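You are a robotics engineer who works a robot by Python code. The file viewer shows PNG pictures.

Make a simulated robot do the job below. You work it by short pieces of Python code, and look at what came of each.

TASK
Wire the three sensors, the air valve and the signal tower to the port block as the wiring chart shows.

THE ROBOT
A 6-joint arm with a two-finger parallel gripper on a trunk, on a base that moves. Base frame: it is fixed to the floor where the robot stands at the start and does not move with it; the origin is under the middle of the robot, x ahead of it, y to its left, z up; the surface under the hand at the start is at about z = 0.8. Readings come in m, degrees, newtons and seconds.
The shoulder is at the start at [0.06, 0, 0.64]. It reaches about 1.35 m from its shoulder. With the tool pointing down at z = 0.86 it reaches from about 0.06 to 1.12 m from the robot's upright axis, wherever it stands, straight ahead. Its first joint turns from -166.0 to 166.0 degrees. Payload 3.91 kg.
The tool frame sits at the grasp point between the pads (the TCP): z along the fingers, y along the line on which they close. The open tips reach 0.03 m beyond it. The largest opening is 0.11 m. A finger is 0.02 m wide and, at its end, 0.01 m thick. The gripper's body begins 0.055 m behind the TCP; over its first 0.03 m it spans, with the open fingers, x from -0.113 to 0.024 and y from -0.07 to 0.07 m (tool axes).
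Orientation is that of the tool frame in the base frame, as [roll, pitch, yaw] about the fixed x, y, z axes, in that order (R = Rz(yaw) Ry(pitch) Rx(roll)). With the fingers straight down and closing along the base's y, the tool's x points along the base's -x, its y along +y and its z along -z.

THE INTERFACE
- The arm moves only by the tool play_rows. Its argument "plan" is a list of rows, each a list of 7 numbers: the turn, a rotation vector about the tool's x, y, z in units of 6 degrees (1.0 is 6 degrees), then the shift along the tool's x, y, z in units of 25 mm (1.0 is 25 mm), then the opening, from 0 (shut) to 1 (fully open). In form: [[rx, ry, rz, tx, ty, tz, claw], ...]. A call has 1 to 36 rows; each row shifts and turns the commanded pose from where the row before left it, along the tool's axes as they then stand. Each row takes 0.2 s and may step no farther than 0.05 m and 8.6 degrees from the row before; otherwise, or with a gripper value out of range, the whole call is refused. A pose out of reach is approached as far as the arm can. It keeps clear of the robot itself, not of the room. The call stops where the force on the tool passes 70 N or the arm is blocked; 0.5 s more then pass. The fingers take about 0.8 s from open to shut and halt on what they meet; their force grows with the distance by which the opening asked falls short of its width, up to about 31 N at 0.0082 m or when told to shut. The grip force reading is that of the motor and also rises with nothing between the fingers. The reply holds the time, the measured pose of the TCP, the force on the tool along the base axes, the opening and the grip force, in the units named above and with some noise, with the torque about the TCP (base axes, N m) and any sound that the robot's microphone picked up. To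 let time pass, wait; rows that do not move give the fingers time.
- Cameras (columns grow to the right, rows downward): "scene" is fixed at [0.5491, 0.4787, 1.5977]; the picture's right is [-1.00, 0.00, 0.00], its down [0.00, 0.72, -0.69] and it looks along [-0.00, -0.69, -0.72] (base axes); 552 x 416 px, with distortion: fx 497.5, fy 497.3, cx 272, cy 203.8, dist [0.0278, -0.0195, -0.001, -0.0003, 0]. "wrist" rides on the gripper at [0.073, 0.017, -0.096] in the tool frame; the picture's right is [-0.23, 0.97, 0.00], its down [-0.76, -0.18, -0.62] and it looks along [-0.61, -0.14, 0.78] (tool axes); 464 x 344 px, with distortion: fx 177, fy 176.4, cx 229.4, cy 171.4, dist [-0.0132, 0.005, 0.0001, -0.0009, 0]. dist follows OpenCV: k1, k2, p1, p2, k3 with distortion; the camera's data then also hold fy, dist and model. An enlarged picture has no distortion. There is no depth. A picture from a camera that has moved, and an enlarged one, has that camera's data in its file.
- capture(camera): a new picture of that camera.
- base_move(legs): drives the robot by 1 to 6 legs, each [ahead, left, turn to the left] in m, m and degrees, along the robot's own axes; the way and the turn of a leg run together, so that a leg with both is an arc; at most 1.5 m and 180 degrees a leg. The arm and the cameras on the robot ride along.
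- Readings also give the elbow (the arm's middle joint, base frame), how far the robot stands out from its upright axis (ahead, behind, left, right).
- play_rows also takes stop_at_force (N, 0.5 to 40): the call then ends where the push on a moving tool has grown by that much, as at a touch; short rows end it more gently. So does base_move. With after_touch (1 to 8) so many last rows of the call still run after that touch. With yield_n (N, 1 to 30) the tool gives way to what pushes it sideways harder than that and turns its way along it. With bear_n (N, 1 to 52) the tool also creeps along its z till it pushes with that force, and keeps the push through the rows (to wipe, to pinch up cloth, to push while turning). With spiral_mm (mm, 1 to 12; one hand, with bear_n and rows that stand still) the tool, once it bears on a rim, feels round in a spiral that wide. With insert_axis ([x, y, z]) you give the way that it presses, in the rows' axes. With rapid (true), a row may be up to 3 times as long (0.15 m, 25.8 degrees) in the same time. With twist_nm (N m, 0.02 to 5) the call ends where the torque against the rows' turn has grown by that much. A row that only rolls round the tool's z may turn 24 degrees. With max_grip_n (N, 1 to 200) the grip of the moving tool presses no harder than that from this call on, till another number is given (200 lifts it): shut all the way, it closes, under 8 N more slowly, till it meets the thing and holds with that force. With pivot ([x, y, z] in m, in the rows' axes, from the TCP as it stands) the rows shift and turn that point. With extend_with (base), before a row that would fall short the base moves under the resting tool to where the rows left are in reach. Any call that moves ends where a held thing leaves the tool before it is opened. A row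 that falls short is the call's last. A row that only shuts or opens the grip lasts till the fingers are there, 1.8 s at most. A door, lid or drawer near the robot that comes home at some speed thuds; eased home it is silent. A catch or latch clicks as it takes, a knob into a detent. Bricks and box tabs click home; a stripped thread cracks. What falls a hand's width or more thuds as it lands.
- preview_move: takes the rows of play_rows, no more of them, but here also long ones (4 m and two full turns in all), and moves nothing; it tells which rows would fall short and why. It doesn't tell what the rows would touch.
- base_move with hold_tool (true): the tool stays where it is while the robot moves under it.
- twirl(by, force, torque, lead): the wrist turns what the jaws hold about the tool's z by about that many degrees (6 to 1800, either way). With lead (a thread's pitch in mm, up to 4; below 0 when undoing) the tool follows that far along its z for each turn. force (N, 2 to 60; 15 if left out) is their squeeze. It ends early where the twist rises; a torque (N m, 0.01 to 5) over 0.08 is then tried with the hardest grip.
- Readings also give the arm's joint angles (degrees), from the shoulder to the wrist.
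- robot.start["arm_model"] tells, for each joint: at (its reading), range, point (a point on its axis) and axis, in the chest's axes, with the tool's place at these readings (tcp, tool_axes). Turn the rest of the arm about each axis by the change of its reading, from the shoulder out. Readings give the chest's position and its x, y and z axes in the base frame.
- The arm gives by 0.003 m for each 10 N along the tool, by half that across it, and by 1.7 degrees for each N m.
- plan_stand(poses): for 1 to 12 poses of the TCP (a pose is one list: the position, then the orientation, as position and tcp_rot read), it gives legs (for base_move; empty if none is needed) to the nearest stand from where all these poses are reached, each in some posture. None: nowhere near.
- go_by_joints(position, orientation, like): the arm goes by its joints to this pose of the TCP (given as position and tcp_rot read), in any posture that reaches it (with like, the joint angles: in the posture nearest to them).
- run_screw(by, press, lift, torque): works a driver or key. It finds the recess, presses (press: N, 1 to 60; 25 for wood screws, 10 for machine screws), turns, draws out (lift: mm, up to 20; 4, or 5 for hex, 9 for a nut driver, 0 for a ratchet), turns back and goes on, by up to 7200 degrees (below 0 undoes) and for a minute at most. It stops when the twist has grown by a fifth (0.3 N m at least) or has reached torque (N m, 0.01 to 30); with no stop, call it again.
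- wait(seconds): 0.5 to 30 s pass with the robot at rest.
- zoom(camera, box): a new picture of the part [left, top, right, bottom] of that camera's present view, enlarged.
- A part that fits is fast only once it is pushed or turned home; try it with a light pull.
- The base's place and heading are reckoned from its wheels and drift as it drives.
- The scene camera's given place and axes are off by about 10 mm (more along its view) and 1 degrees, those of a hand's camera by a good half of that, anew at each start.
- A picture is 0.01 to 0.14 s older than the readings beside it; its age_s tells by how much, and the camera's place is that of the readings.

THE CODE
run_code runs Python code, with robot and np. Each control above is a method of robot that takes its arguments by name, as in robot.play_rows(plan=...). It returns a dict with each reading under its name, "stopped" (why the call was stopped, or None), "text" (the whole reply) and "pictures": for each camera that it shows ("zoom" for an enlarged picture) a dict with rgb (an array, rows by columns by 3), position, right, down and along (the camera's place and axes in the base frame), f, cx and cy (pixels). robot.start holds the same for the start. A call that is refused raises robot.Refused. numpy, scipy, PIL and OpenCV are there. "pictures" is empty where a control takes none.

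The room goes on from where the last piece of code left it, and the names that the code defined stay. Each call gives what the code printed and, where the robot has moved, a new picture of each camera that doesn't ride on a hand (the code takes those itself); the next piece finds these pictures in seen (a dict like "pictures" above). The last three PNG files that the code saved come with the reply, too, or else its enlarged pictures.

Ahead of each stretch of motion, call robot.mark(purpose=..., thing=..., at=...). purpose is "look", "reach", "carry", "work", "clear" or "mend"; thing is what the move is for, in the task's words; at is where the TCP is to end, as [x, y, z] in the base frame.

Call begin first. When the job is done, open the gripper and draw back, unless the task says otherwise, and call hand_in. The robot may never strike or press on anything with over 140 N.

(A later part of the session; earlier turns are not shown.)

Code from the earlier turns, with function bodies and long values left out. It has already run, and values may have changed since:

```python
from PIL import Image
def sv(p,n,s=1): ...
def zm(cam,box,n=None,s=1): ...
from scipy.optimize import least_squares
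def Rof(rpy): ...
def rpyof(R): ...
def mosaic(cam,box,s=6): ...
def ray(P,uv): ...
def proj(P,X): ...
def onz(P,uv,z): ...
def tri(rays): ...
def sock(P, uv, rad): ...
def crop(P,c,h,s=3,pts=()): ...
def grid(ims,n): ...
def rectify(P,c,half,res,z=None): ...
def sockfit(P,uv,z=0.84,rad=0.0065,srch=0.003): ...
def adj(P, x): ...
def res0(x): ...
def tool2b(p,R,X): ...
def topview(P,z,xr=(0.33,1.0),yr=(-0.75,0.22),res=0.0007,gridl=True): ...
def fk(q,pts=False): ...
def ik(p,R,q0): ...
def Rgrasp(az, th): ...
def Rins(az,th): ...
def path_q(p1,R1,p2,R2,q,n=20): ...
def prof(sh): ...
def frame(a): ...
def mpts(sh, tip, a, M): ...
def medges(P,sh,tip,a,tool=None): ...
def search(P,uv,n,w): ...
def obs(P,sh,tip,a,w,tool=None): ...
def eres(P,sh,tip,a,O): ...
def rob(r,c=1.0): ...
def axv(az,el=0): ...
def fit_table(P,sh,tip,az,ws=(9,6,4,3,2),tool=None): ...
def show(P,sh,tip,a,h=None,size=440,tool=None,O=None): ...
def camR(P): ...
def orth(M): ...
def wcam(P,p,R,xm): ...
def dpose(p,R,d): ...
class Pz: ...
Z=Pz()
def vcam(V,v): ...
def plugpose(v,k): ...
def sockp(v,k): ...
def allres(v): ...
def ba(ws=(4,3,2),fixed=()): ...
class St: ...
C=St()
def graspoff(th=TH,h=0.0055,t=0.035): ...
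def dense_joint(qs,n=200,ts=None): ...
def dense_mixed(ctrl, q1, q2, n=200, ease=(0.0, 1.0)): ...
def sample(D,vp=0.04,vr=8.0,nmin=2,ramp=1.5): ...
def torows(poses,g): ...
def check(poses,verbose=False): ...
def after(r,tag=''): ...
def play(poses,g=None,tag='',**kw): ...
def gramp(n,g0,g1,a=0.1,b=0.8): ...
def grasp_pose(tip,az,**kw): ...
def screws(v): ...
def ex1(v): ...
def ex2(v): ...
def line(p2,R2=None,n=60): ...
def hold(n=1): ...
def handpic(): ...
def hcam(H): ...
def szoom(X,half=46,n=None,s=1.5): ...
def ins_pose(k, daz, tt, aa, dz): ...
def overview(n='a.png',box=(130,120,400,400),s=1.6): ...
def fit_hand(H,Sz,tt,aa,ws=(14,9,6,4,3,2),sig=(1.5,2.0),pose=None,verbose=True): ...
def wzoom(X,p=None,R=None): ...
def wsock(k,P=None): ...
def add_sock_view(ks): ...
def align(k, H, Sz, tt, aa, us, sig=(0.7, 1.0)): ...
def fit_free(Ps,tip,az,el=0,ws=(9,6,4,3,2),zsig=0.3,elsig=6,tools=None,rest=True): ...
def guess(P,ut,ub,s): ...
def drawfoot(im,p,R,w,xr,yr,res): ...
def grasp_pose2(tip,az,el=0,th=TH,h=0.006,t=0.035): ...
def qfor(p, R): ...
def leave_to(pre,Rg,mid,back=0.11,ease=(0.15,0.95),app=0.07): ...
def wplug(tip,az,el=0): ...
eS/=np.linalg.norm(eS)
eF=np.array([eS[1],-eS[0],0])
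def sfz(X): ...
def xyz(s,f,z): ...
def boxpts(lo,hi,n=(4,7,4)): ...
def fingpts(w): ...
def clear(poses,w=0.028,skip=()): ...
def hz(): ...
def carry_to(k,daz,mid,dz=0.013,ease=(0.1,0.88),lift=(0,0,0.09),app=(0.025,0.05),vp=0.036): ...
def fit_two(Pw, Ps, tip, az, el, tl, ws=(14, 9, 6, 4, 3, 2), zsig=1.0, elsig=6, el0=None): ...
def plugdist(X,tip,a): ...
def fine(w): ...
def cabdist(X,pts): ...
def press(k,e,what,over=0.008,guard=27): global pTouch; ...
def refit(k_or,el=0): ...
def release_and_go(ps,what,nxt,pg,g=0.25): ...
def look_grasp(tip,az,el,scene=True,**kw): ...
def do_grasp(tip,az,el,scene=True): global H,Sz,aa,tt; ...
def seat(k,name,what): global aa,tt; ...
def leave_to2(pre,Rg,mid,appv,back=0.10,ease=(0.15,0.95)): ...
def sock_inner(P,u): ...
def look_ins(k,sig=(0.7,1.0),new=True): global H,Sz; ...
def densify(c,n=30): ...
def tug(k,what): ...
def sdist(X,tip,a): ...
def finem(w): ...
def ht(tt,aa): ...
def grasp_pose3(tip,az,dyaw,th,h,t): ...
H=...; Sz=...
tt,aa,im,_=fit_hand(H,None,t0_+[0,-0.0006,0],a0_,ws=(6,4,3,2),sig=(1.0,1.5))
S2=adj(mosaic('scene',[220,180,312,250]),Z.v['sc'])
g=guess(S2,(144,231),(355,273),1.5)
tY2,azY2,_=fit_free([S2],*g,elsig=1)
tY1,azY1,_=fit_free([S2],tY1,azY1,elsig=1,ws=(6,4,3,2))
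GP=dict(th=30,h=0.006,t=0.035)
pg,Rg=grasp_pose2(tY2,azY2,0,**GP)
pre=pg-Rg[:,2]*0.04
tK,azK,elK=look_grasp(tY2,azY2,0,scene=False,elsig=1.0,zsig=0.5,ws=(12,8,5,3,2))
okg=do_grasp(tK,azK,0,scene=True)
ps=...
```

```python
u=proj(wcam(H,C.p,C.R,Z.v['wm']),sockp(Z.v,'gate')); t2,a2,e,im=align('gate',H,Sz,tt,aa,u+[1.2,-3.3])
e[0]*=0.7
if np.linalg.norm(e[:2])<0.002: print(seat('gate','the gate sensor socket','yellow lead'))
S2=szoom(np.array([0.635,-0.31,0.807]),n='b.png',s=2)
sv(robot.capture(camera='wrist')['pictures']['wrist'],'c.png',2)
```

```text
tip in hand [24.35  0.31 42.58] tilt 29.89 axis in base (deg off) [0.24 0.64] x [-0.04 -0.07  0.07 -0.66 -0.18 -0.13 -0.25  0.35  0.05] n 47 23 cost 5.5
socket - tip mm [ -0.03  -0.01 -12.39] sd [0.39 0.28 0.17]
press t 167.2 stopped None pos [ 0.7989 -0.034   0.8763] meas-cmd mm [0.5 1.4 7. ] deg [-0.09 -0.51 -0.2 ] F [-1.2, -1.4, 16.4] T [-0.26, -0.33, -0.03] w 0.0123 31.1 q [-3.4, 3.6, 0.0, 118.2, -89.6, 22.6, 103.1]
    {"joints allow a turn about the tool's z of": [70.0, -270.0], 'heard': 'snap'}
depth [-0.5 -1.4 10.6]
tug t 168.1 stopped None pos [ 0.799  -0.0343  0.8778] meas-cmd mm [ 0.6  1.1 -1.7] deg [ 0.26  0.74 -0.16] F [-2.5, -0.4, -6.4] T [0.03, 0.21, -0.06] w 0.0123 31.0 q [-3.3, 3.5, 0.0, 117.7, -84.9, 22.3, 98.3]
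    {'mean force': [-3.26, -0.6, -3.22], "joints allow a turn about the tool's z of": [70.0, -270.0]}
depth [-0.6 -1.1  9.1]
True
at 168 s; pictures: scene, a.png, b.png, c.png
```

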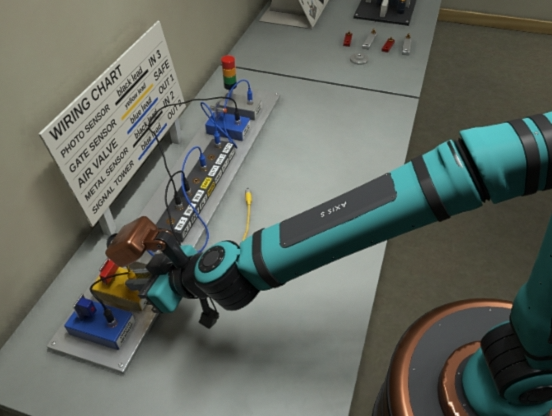

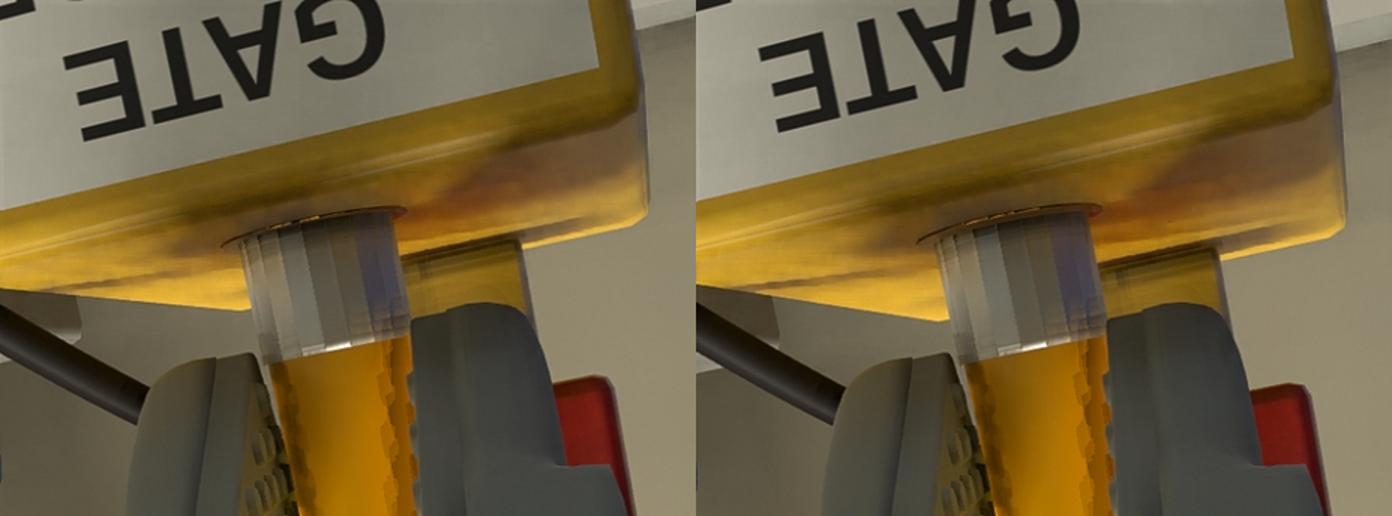

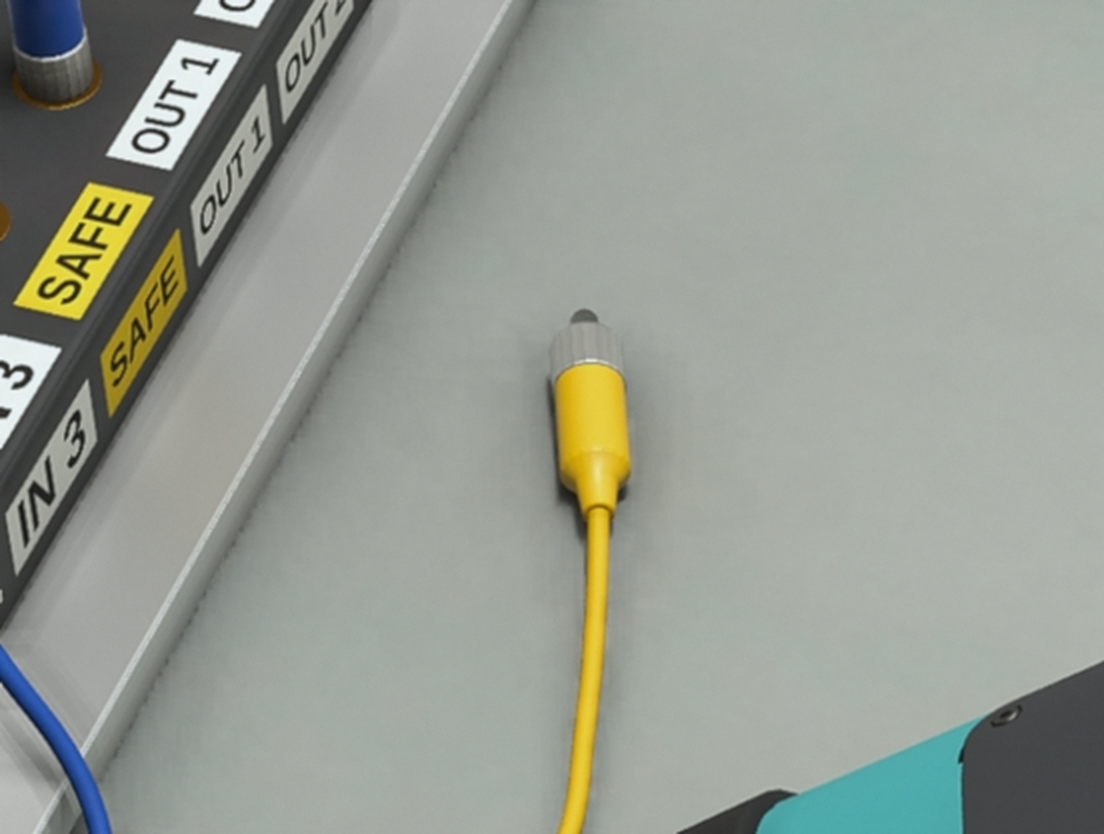

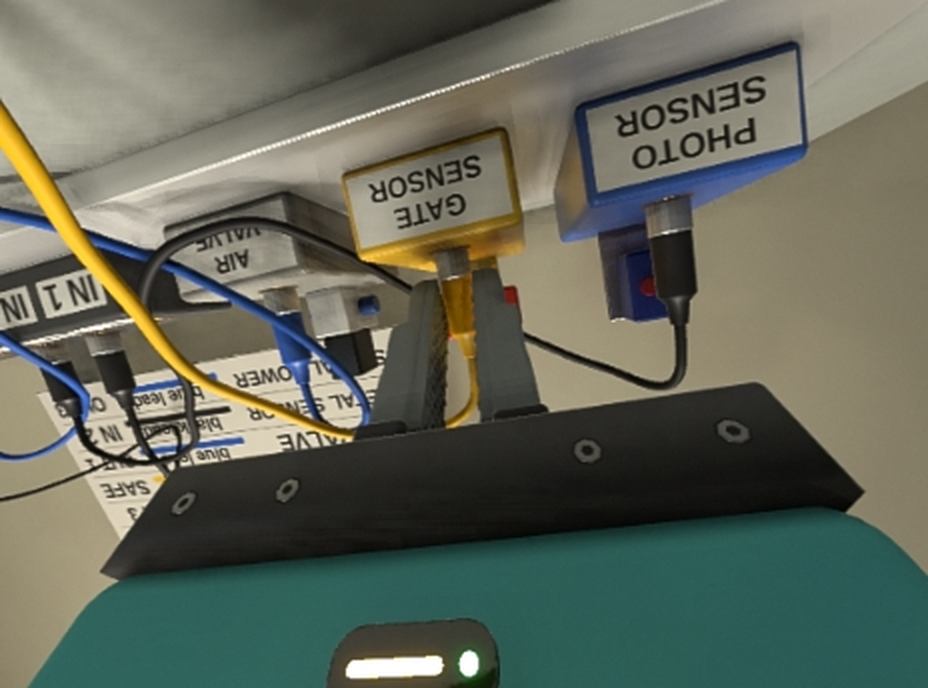

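```python
g=guess(S2,(584,317),(598,511),2); tK,azK,elK=fit_free([S2],*g,elsig=1.5)
pg,Rg=grasp_pose2(tK,azK,0,**GP); pre=pg-Rg[:,2]*0.04; clear([(pg,Rg)])
ps=leave_to2(pre,Rg,[xyz(-0.14,0.20,1.03),xyz(0.02,0.18,0.99)],-Rg[:,2]*0.06,back=0.12,ease=(0.14,0.92)); ok,_=check(ps); c=clear(ps[1:]); print(np.array([sfz(p) for p,R in ps]).round(3).tolist())
print('cam',np.array([sfz(p+R@[0.085,0.017,-0.1]) for p,R in ps]).round(3).tolist())
print('copper',np.array([sfz(p+R@[-0.109,0,-0.047]) for p,R in ps]).round(3).tolist()); print(robot.preview_move(plan=torows(ps,0.25))['text'])
if ok and c>0.005:
    r=release_and_go(ps,'plug in the gate sensor socket','second plug of the yellow lead',pg)
    overview(box=(50,120,380,400),s=2)
    tK,azK,elK=look_grasp(tK,azK,0,scene=False,elsig=1.5,zsig=0.5)
    sv(robot.capture(camera='wrist')['pictures']['wrist'],'c.png',2)
```

```text
tip [ 630.3 -338.1  807.1] az -84.7 el 0.3 sd [0.2  0.4  0.31 0.37 0.57] cost 4.6 [91]
clearance mm [(('finger', 'table'), 0.9), (('finger', 'board'), 16.9), (('copper', 'table'), 18.1), (('body', 'block'), 43.3), (('finger', 'block'), 44.9)]
q [ 17.4721   1.7589 113.001  -33.1686  57.4412 -96.442 ]
rows 23 limits ok True max dq [ 2.  4.  2.  6.  4. 12.] min|q5| 22.0 end q [ 17.   2. 113. -33.  57. -96.] lowest {'finger': 0.8357, 'body': 0.8927, 'copper': 0.8578, 'cam': 0.8394}
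clearance mm [(('finger', 'plug gate'), 33.6), (('finger', 'table'), 35.6), (('finger', 'board'), 39.6), (('finger', 'gate'), 43.5), (('finger', 'photo'), 49.4)]
[[-0.166, 0.048, 0.886], [-0.165, 0.081, 0.908], [-0.158, 0.11, 0.932], [-0.147, 0.129, 0.948], [-0.135, 0.142, 0.959], [-0.122, 0.15, 0.966], [-0.109, 0.157, 0.972], [-0.095, 0.161, 0.975], [-0.081, 0.164, 0.977], [-0.067, 0.166, 0.977], [-0.053, 0.167, 0.976], [-0.038, 0.167, 0.974], [-0.023, 0.167, 0.971], [-0.009, 0.165, 0.966], [0.006, 0.163, 0.961], [0.021, 0.16, 0.955], [0.035, 0.157, 0.947], [0.05, 0.153, 0.938], [0.064, 0.148, 0.928], [0.079, 0.143, 0.916], [0.094, 0.137, 0.901], [0.112, 0.129, 0.878], [0.118, 0.126, 0.867]]
cam [[-0.193, 0.176, 0.862], [-0.192, 0.208, 0.885], [-0.182, 0.238, 0.908], [-0.165, 0.258, 0.924], [-0.147, 0.272, 0.938], [-0.129, 0.281, 0.95], [-0.111, 0.289, 0.962], [-0.093, 0.294, 0.974], [-0.075, 0.296, 0.986], [-0.057, 0.297, 0.998], [-0.04, 0.295, 1.01], [-0.023, 0.29, 1.021], [-0.007, 0.284, 1.031], [0.01, 0.274, 1.039], [0.026, 0.263, 1.046], [0.042, 0.249, 1.051], [0.058, 0.233, 1.053], [0.074, 0.215, 1.052], [0.09, 0.196, 1.049], [0.106, 0.175, 1.041], [0.122, 0.154, 1.029], [0.14, 0.135, 1.007], [0.147, 0.132, 0.996]]
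copper [[-0.166, 0.034, 1.004], [-0.164, 0.067, 1.026], [-0.163, 0.096, 1.05], [-0.168, 0.112, 1.063], [-0.171, 0.121, 1.07], [-0.173, 0.126, 1.071], [-0.172, 0.128, 1.068], [-0.17, 0.129, 1.061], [-0.166, 0.129, 1.051], [-0.161, 0.128, 1.039], [-0.153, 0.129, 1.025], [-0.144, 0.129, 1.01], [-0.134, 0.131, 0.995], [-0.123, 0.134, 0.979], [-0.11, 0.139, 0.963], [-0.097, 0.144, 0.948], [-0.083, 0.15, 0.934], [-0.068, 0.157, 0.921], [-0.052, 0.164, 0.908], [-0.035, 0.17, 0.897], [-0.017, 0.176, 0.884], [0.004, 0.176, 0.864], [0.01, 0.173, 0.853]]
every row is in reach
open t 169.6 stopped None pos [ 0.7989 -0.0343  0.8775] meas-cmd mm [ 0.5  1.1 -2. ] deg [ 0.3   0.84 -0.26] F [-1.0, 0.0, 0.5] T [0.01, 0.02, 0.02] w 0.0275 0.2 q [-3.3, 3.5, 0.0, 117.7, -84.7, 22.3, 98.2]
    {'mean force': [0.11, -0.07, 0.19], "joints allow a turn about the tool's z of": [70.0, -270.0]}
pre t 174.8 stopped None pos [ 0.6251 -0.2764  0.8673] meas-cmd mm [0.5 0.6 0.6] deg [-0.   -0.   -0.16] F [0.4, 0.0, 0.4] T [0.03, -0.01, 0.03] w 0.0275 0.1 q [17.4, 1.6, 0.0, 112.8, -33.1, 57.8, -96.4]
    {"joints allow a turn about the tool's z of": [270.0, -70.0]}
tip [ 629.3 -337.5  806.1] az -84.7 el -0.1 shift [0.  0.  0.6] sd [0.09 0.12 0.57 0.16 0.83] cost 5.2 96 0
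at 175 s; pictures: scene, a.png, b.png, c.png
```

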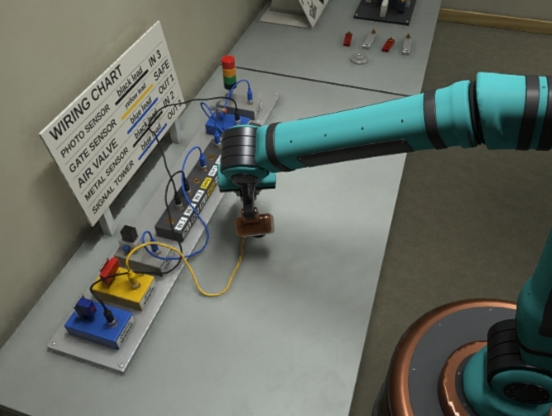

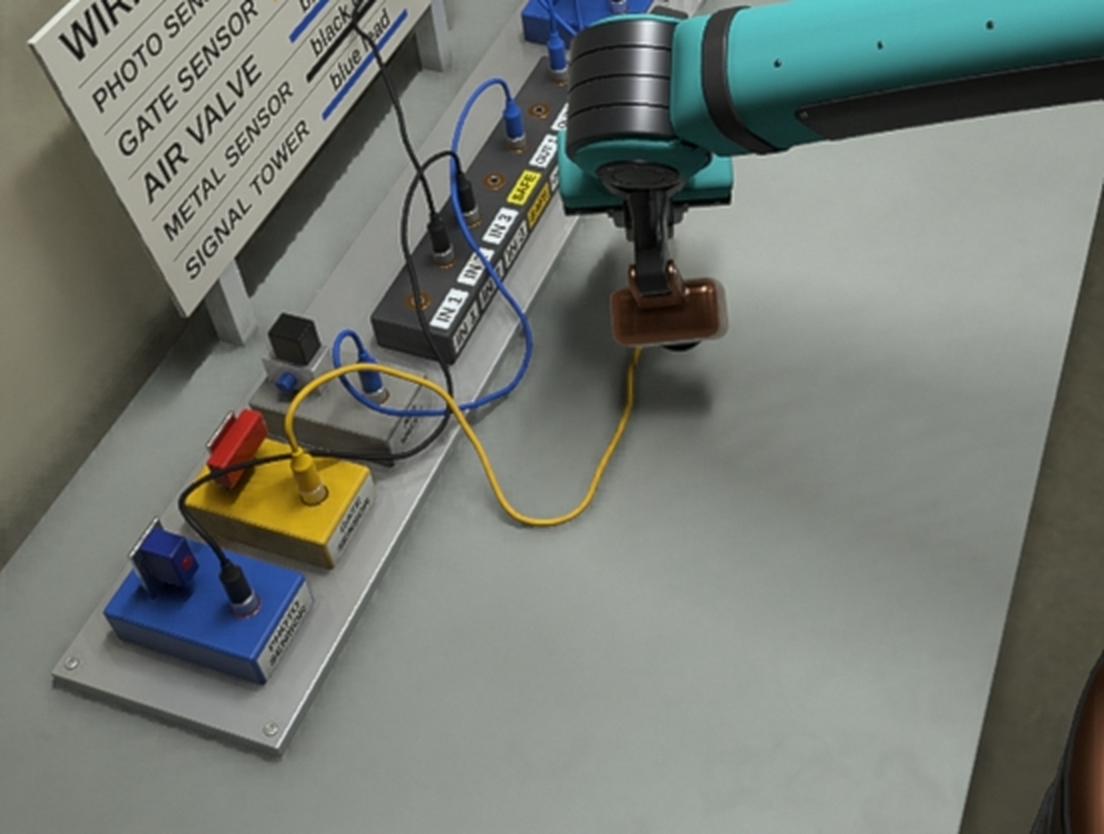

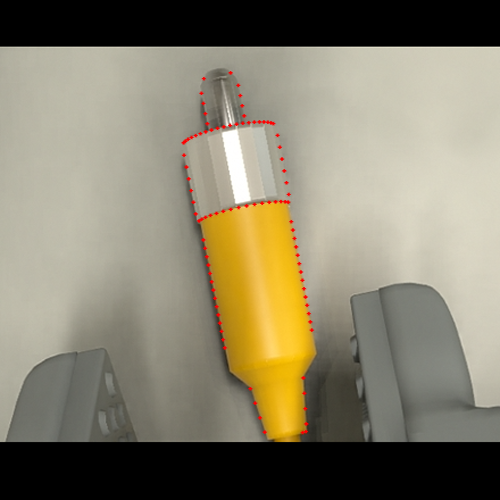

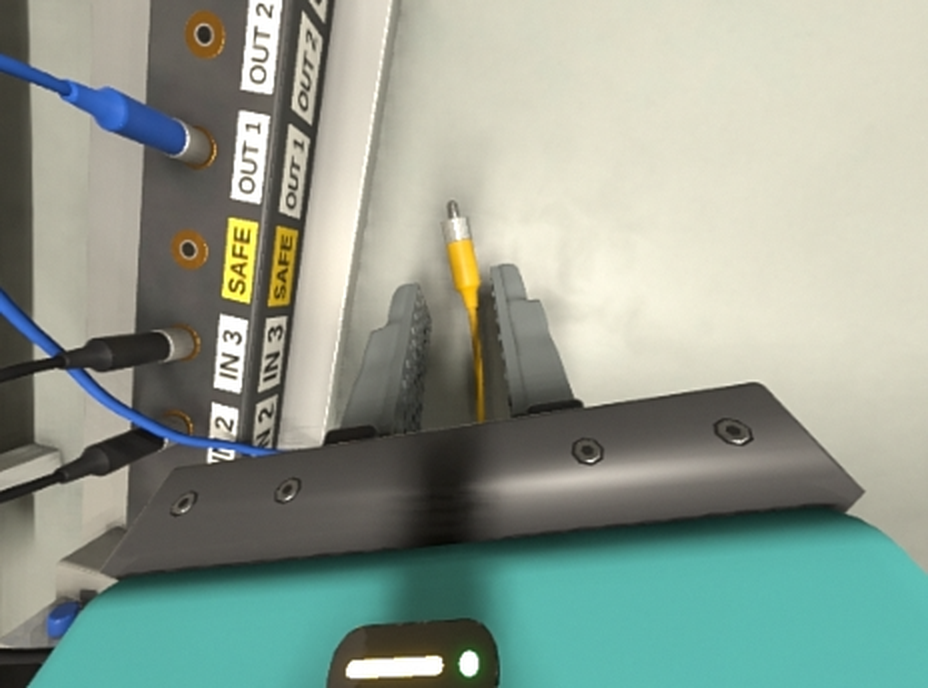

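```python
tK[2]=0.8066
okg=do_grasp(tK,azK,0,scene=False); print(okg)
if okg:
    pI,RI=ins_pose('SAFE',10,tt,aa,0.012); qI=qfor(pI,RI); print(qI)
    D=dense_mixed([C.p,C.p+[-0.015,0,0.10],xyz(0.14,0.19,0.96),pI+eF*0.12+eS*0.02+[0,0,0.018],pI+eF*0.04+eS*0.006+[0,0,0.008],pI],C.q,qI,ease=(0.07,0.72)); ps=sample(D,vp=0.025,ramp=2); ok,_=check(ps); c=clear(ps[1:],0.013)
    print(np.array([sfz(p+R@tt) for p,R in ps]).round(3).tolist()); print(robot.preview_move(plan=torows(ps,0.0))['text'])
    robot.mark(purpose='carry',thing='yellow lead of the gate sensor to port SAFE',at=pI.tolist())
    if ok and c>0.006:
        r=play(ps,tag='to SAFE'); overview(box=(50,100,350,380),s=2)
        if not r['stopped']: t2,a2,e=look_ins('SAFE')
```

```text
rows 5 limits ok True max dq [0. 1. 0. 0. 1. 0.] min|q5| 53.0 end q [ 19.   4. 115. -34.  53. -96.] lowest {'finger': 0.8006, 'body': 0.8672, 'copper': 0.8227, 'cam': 0.9284}
clearance mm [(('finger', 'table'), 0.5), (('copper', 'table'), 17.7), (('finger', 'board'), 18.0), (('body', 'block'), 44.1), (('finger', 'block'), 46.0)]
down t 176.9 stopped None pos [ 0.6248 -0.2961  0.8323] meas-cmd mm [-0.7  0.2  0.7] deg [ 0.1   0.01 -0.23] F [0.0, 0.0, 0.6] T [0.03, 0.0, -0.02] w 0.0275 0.1 q [19.3, 3.4, 0.0, 114.6, -34.3, 53.9, -95.6]
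    {"joints allow a turn about the tool's z of": [260.0, -70.0]}
shut t 177.5 stopped None pos [ 0.6246 -0.296   0.8322] meas-cmd mm [-0.9  0.3  0.6] deg [ 0.09  0.1  -0.28] F [0.4, -1.2, 0.7] T [-0.05, -0.01, -0.01] w 0.0124 30.9 q [19.2, 3.4, 0.0, 114.6, -34.3, 53.9, -95.6]
    {'mean force': [-0.2, -0.38, 0.63], "joints allow a turn about the tool's z of": [260.0, -70.0]}
in hand: tip [22.54  0.02 42.93] tilt 30.63 side 0.26 x [-0.61 -0.12  0.34 -0.07 -0.68  0.    0.    0.  ] sd [0.31 0.15 0.77 0.45 0.82 0.8  0.8  0.8 ] n 46 0 cost 3.6
h 5.4 t 34.6
True
[ 31.3588   1.7328 117.7153  80.8548  19.7494 -92.691 ]
rows 23 limits ok True max dq [2. 2. 2. 8. 4. 2.] min|q5| 20.0 end q [ 31.   2. 118.  81.  20. -93.] lowest {'finger': 0.8066, 'body': 0.8732, 'copper': 0.8287, 'cam': 0.8527}
clearance mm [(('finger', 'plug IN3'), 15.9), (('finger', 'plug OUT1'), 16.0), (('finger', 'table'), 24.4), (('finger', 'block'), 29.2), (('finger', 'board'), 37.1)]
[[0.174, 0.104, 0.812], [0.175, 0.108, 0.83], [0.174, 0.115, 0.85], [0.173, 0.122, 0.863], [0.17, 0.127, 0.87], [0.168, 0.131, 0.875], [0.165, 0.134, 0.878], [0.162, 0.135, 0.881], [0.159, 0.136, 0.882], [0.156, 0.135, 0.883], [0.154, 0.133, 0.883], [0.151, 0.13, 0.883], [0.148, 0.127, 0.883], [0.146, 0.122, 0.883], [0.144, 0.116, 0.882], [0.142, 0.108, 0.88], [0.14, 0.099, 0.879], [0.138, 0.087, 0.876], [0.135, 0.071, 0.873], [0.133, 0.047, 0.867], [0.13, 0.024, 0.861], [0.127, 0.006, 0.858], [0.126, 0.0, 0.857]]
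every row is in reach
to SAFE t 182.6 stopped None pos [ 0.7161 -0.3203  0.8976] meas-cmd mm [-0.7 -0.3 -0.6] deg [0.25 0.24 0.01] F [-0.3, 0.6, 0.0] T [-0.01, 0.0, 0.01] w 0.0124 30.6 q [31.4, 1.4, 0.0, 117.7, 79.9, 19.8, -91.5]
    {"joints allow a turn about the tool's z of": [260.0, -80.0]}
socket in wrist [ 1.3 -8. ] ((213.49623107910156, 97.56055450439453), (17.66043472290039, 58.27358627319336), 78.14837646484375)
tip in hand [22.48 -0.06 43.06] tilt 30.07 axis in base (deg off) [-0.56  0.01] x [-0.2  -0.04  0.38 -0.1   0.56 -0.85 -0.33  1.08  0.2 ] n 45 23 cost 8.9
socket - tip mm [  0.76   0.28 -13.2 ] sd [0.41 0.19 0.16]
at 183 s; pictures: scene, a.png, c.png, b.png
```

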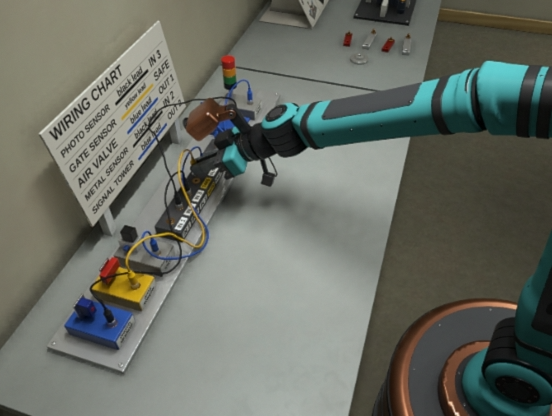

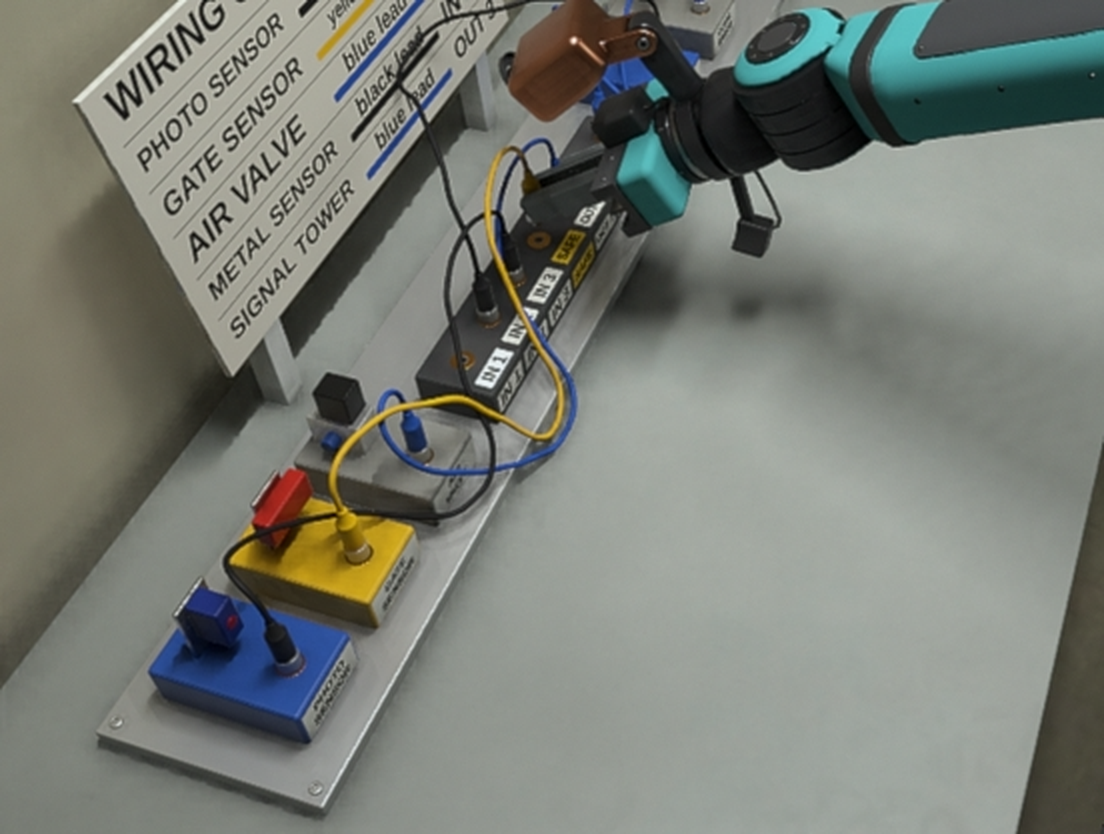

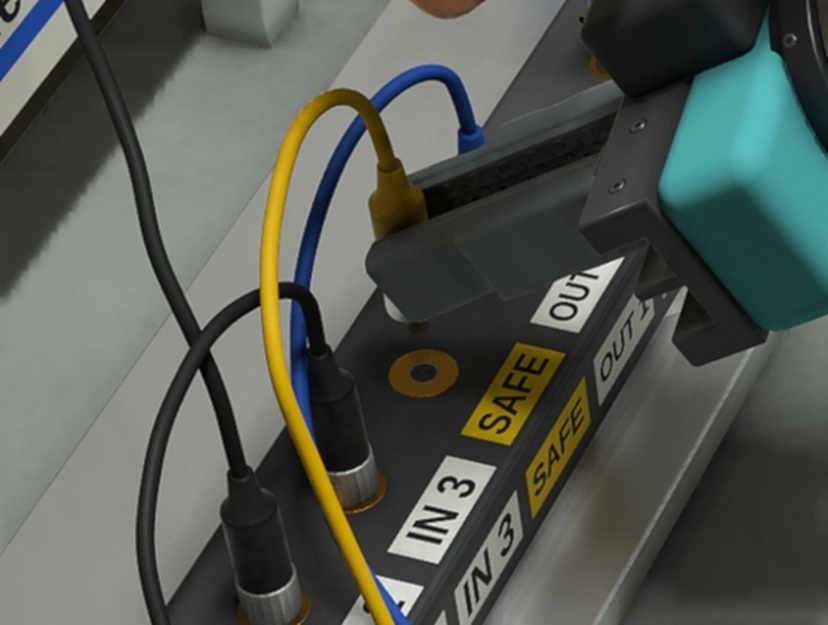

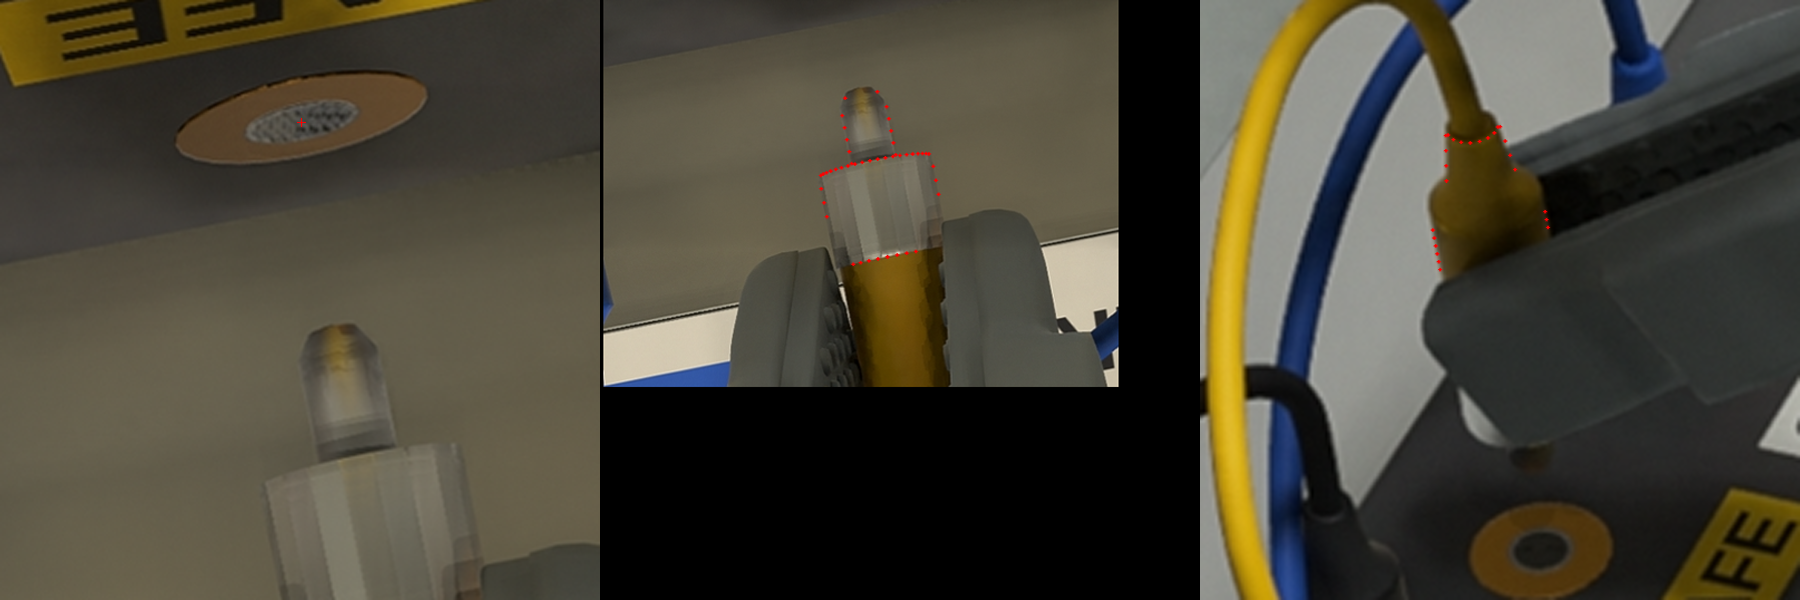

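```python
e[0]*=0.85
print(seat('SAFE','port SAFE','yellow lead'))
sv(robot.capture(camera='wrist')['pictures']['wrist'],'c.png',2)
```

```text
press t 184.7 stopped None pos [ 0.7164 -0.3205  0.8757] meas-cmd mm [-1.1 -0.7  8.3] deg [-0.01 -0.84 -0.06] F [-1.5, -0.3, 18.8] T [-0.04, -0.41, 0.01] w 0.0124 31.6 q [31.4, 2.6, 0.0, 119.5, 91.0, 19.7, -103.0]
    {"joints allow a turn about the tool's z of": [270.0, -70.0], 'heard': 'snap'}
depth [1.1 0.7 9.3]
tug t 185.5 stopped None pos [ 0.7166 -0.3198  0.8766] meas-cmd mm [-0.9 -0.  -1. ] deg [ 0.27  0.34 -0.09] F [-2.6, 2.3, -3.5] T [0.05, 0.13, 0.06] w 0.0124 30.7 q [31.4, 2.5, 0.0, 119.0, 85.7, 19.7, -97.7]
    {'mean force': [-3.5, 2.46, -1.96], "joints allow a turn about the tool's z of": [270.0, -70.0]}
depth [0.9 0.  8.4]
True
at 186 s; pictures: scene, a.png, c.png
```

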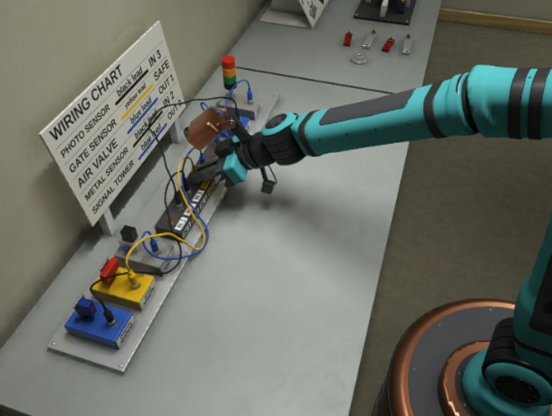

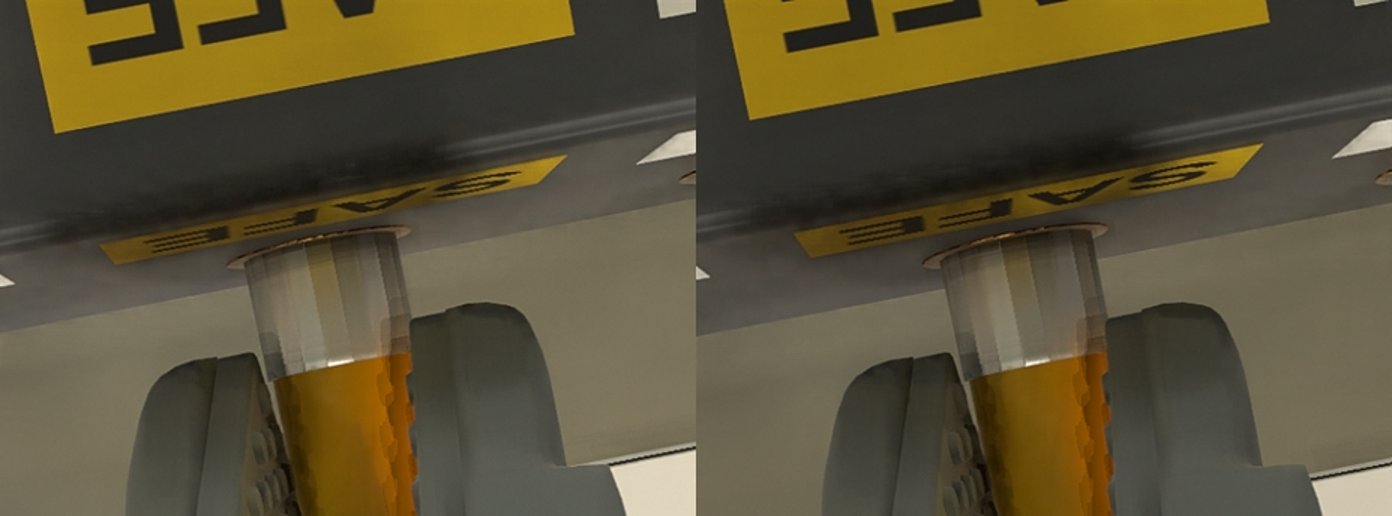

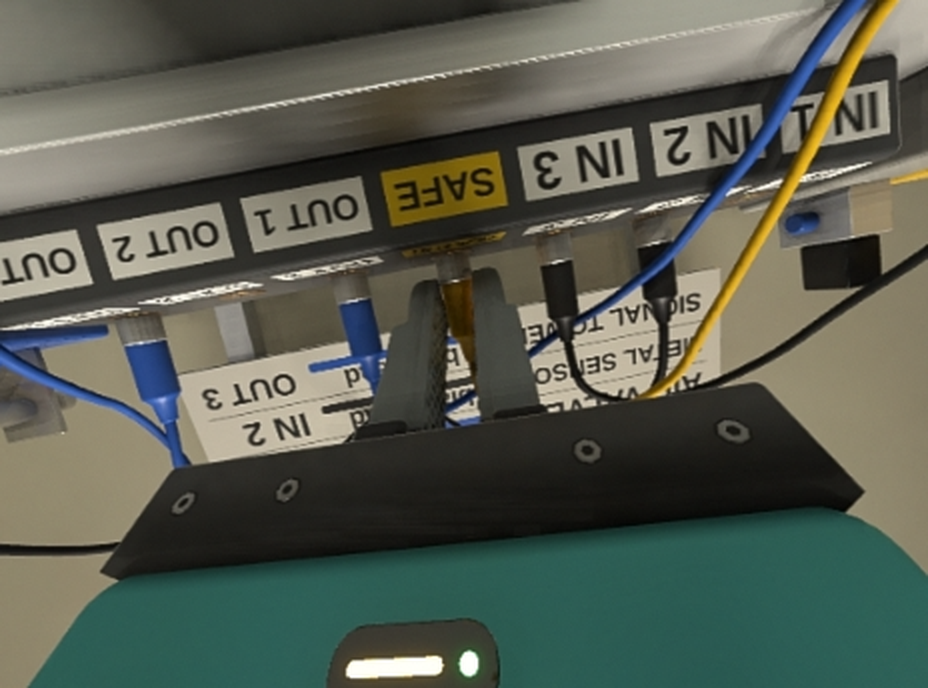

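```python
end=C.p-C.R[:,2]*0.16+np.array([-0.02,0,0.07]); Re=Rins(171.6,42)
q2=qfor(end,Re); D=dense_mixed([C.p,C.p-C.R[:,2]*0.12,end],C.q,q2,ease=(0.3,1)); ps=sample(D,vp=0.03); ok,_=check(ps); c=clear(ps[1:],0.025)
robot.mark(purpose='clear',thing='plug in port SAFE and the wired board',at=end.tolist())
if ok and c>0.005:
    r=play(hold(),0.22,tag='open'); r=play(ps,gramp(len(ps),0.22,1.0,0.35,0.85),tag='back')
SF=adj(mosaic('scene',[30,20,300,380],s=4),Z.v['sc']); sv(SF,'a.png',1.0)
ims=[]; sh=Z.v['sh']
for k in ['photo','gate','valve','IN2','IN3','SAFE','OUT1','OUT3','metal','tower']:
    tip=sockp(Z.v,k)-[0,0,0.0096]; P=szoom(tip+[0,0,0.026]); a=np.array([0,0,-1.]); x=np.zeros(1)
    for w in (5,3,2):
        O=obs(P,sh,tip+[0,0,x[0]*1e-3],a,w); keep=O[0][:,0]>=3; O=[o[keep] for o in O]
        x=least_squares(lambda x:rob(eres(P,sh,tip+[0,0,x[0]*1e-3],a,O)),x).x
    print(k,'height over seat mm',x.round(2)); ims.append(show(P,sh,tip,a,size=330))
Image.fromarray(grid(ims,5)).save('b.png')
```

```text
rows 9 limits ok True max dq [ 2.  3.  2. 11.  4. 11.] min|q5| 19.0 end q [ 38. -14. 115.  35.  40. -49.] lowest {'finger': 0.8585, 'body': 0.8896, 'copper': 0.9706, 'cam': 0.8371}
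clearance mm [(('finger', 'plug OUT1'), 18.9), (('finger', 'plug SAFE'), 21.9), (('finger', 'block'), 29.3), (('finger', 'plug IN3'), 30.3), (('cam', 'table'), 58.5)]
open t 186.9 stopped None pos [ 0.7165 -0.3192  0.8768] meas-cmd mm [-1.   0.6 -0.8] deg [ 0.5   0.5  -0.05] F [0.3, 0.0, 0.0] T [0.01, -0.01, -0.03] w 0.0243 0.0 q [31.4, 2.4, 0.0, 118.9, 84.9, 19.7, -96.9]
    {'mean force': [-0.01, -0.03, -0.91], "joints allow a turn about the tool's z of": [270.0, -70.0]}
back t 189.4 stopped None pos [ 0.563  -0.2997  1.0297] meas-cmd mm [ 1.7 -0.4  0.6] deg [ 0.07 -0.01 -0.33] F [1.1, -0.3, 0.5] T [-0.01, -0.01, 0.03] w 0.1095 0.1 q [38.4, -14.1, 0.0, 115.0, 34.7, 40.6, -48.6]
    {"joints allow a turn about the tool's z of": [220.0, -120.0]}
photo height over seat mm [0.94]
gate height over seat mm [0.83]
valve height over seat mm [0.41]
IN2 height over seat mm [0.92]
IN3 height over seat mm [1.]
SAFE height over seat mm [0.49]
OUT1 height over seat mm [0.14]
OUT3 height over seat mm [0.64]
metal height over seat mm [0.08]
tower height over seat mm [0.46]
at 189 s; pictures: scene, a.png, b.png
```

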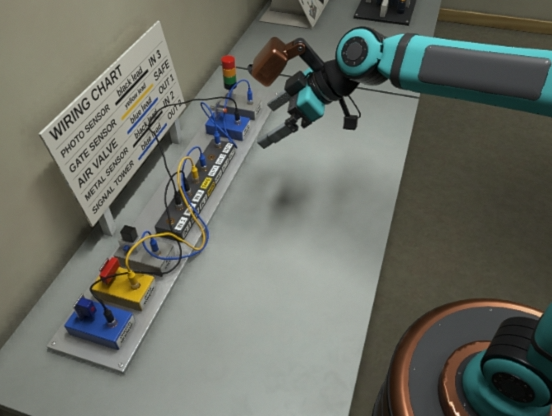

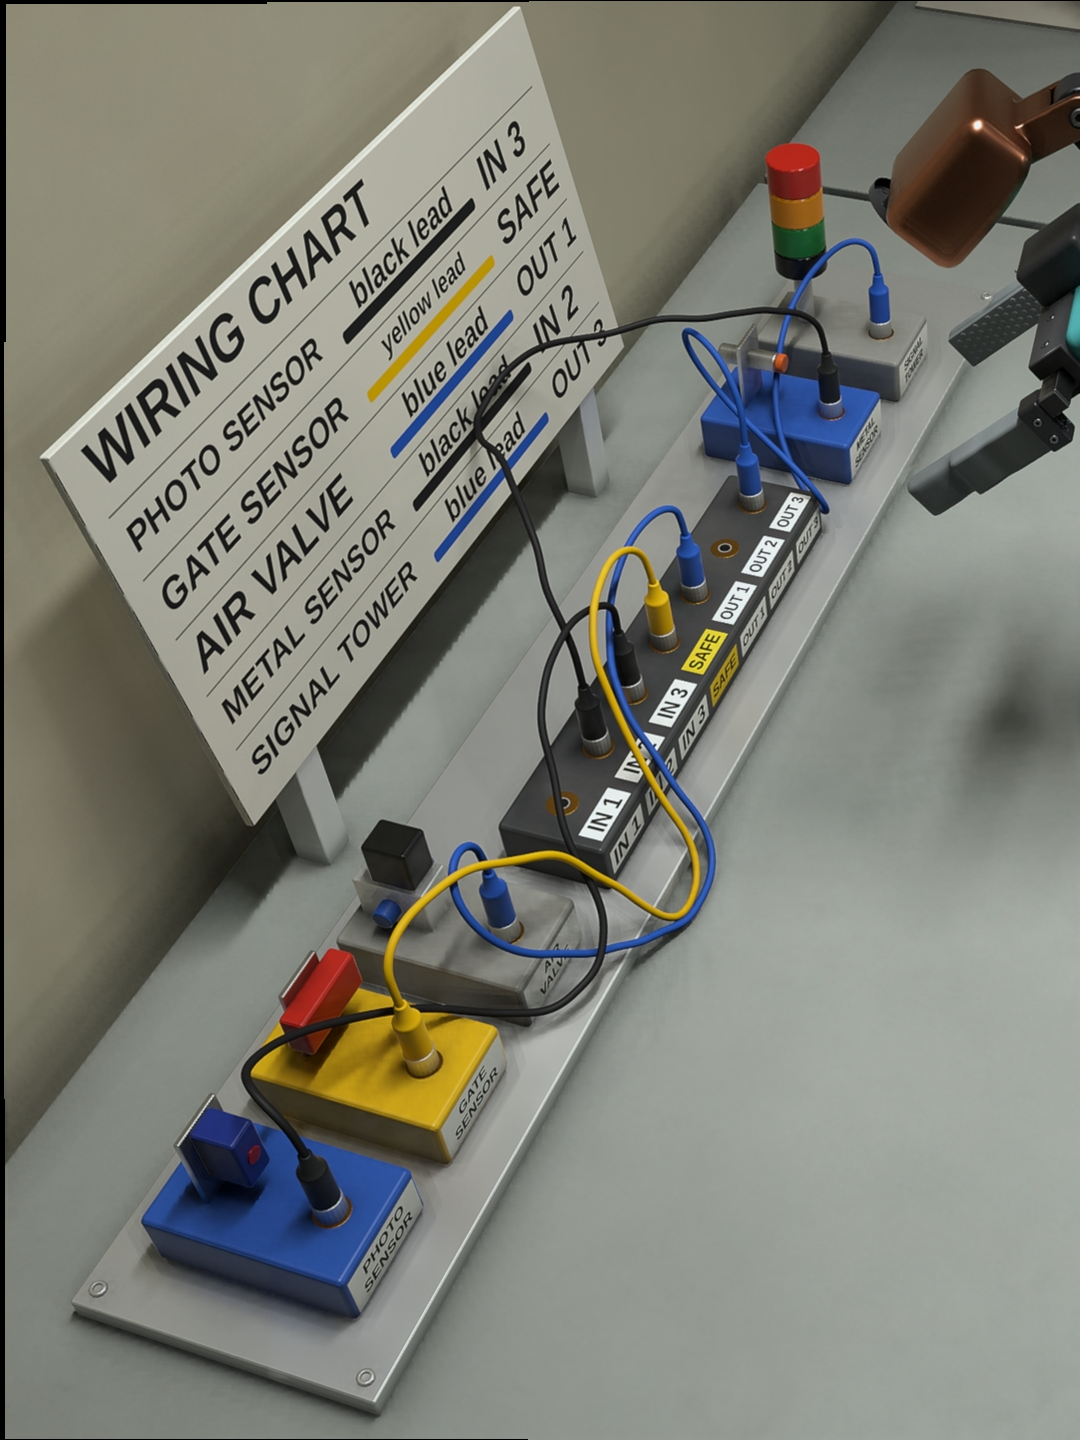

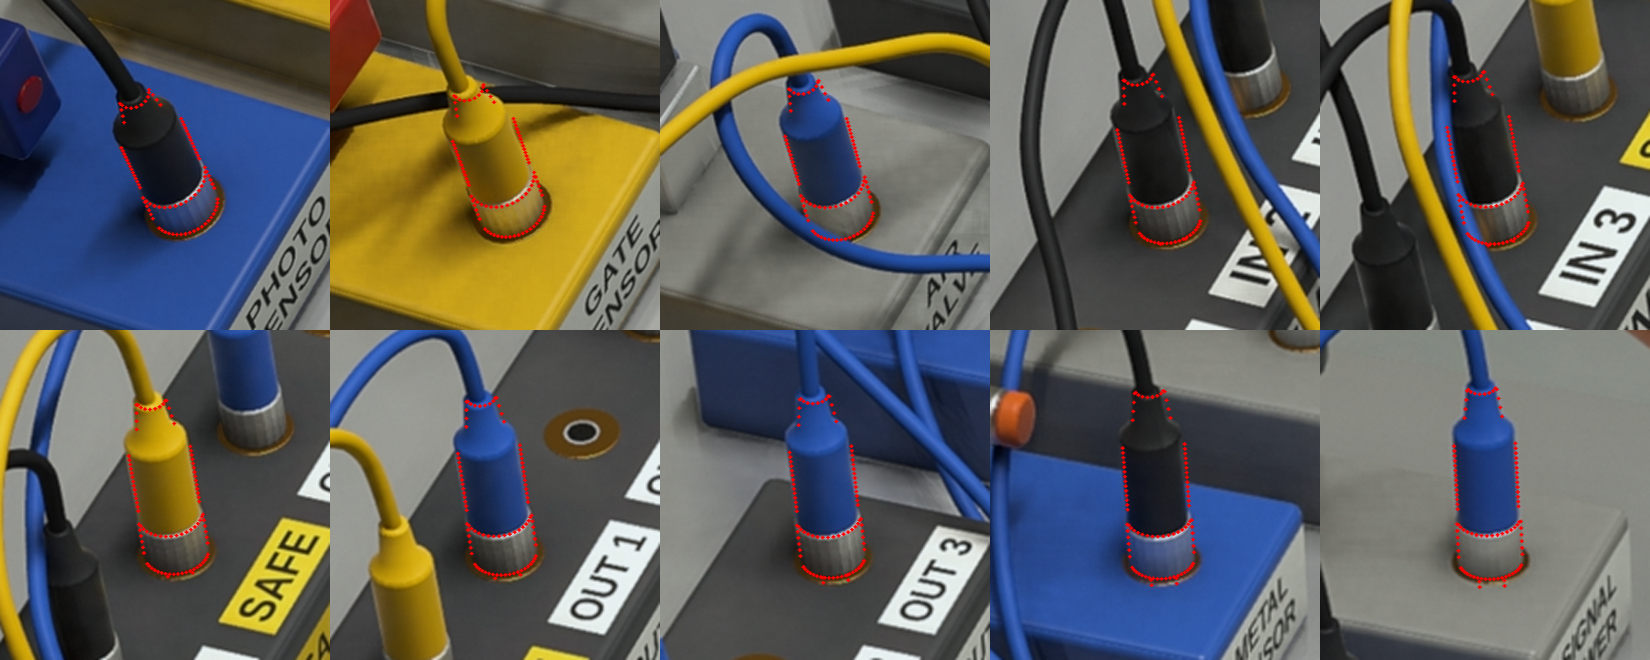

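Request:
hand_in()

```text
Handed in.
```

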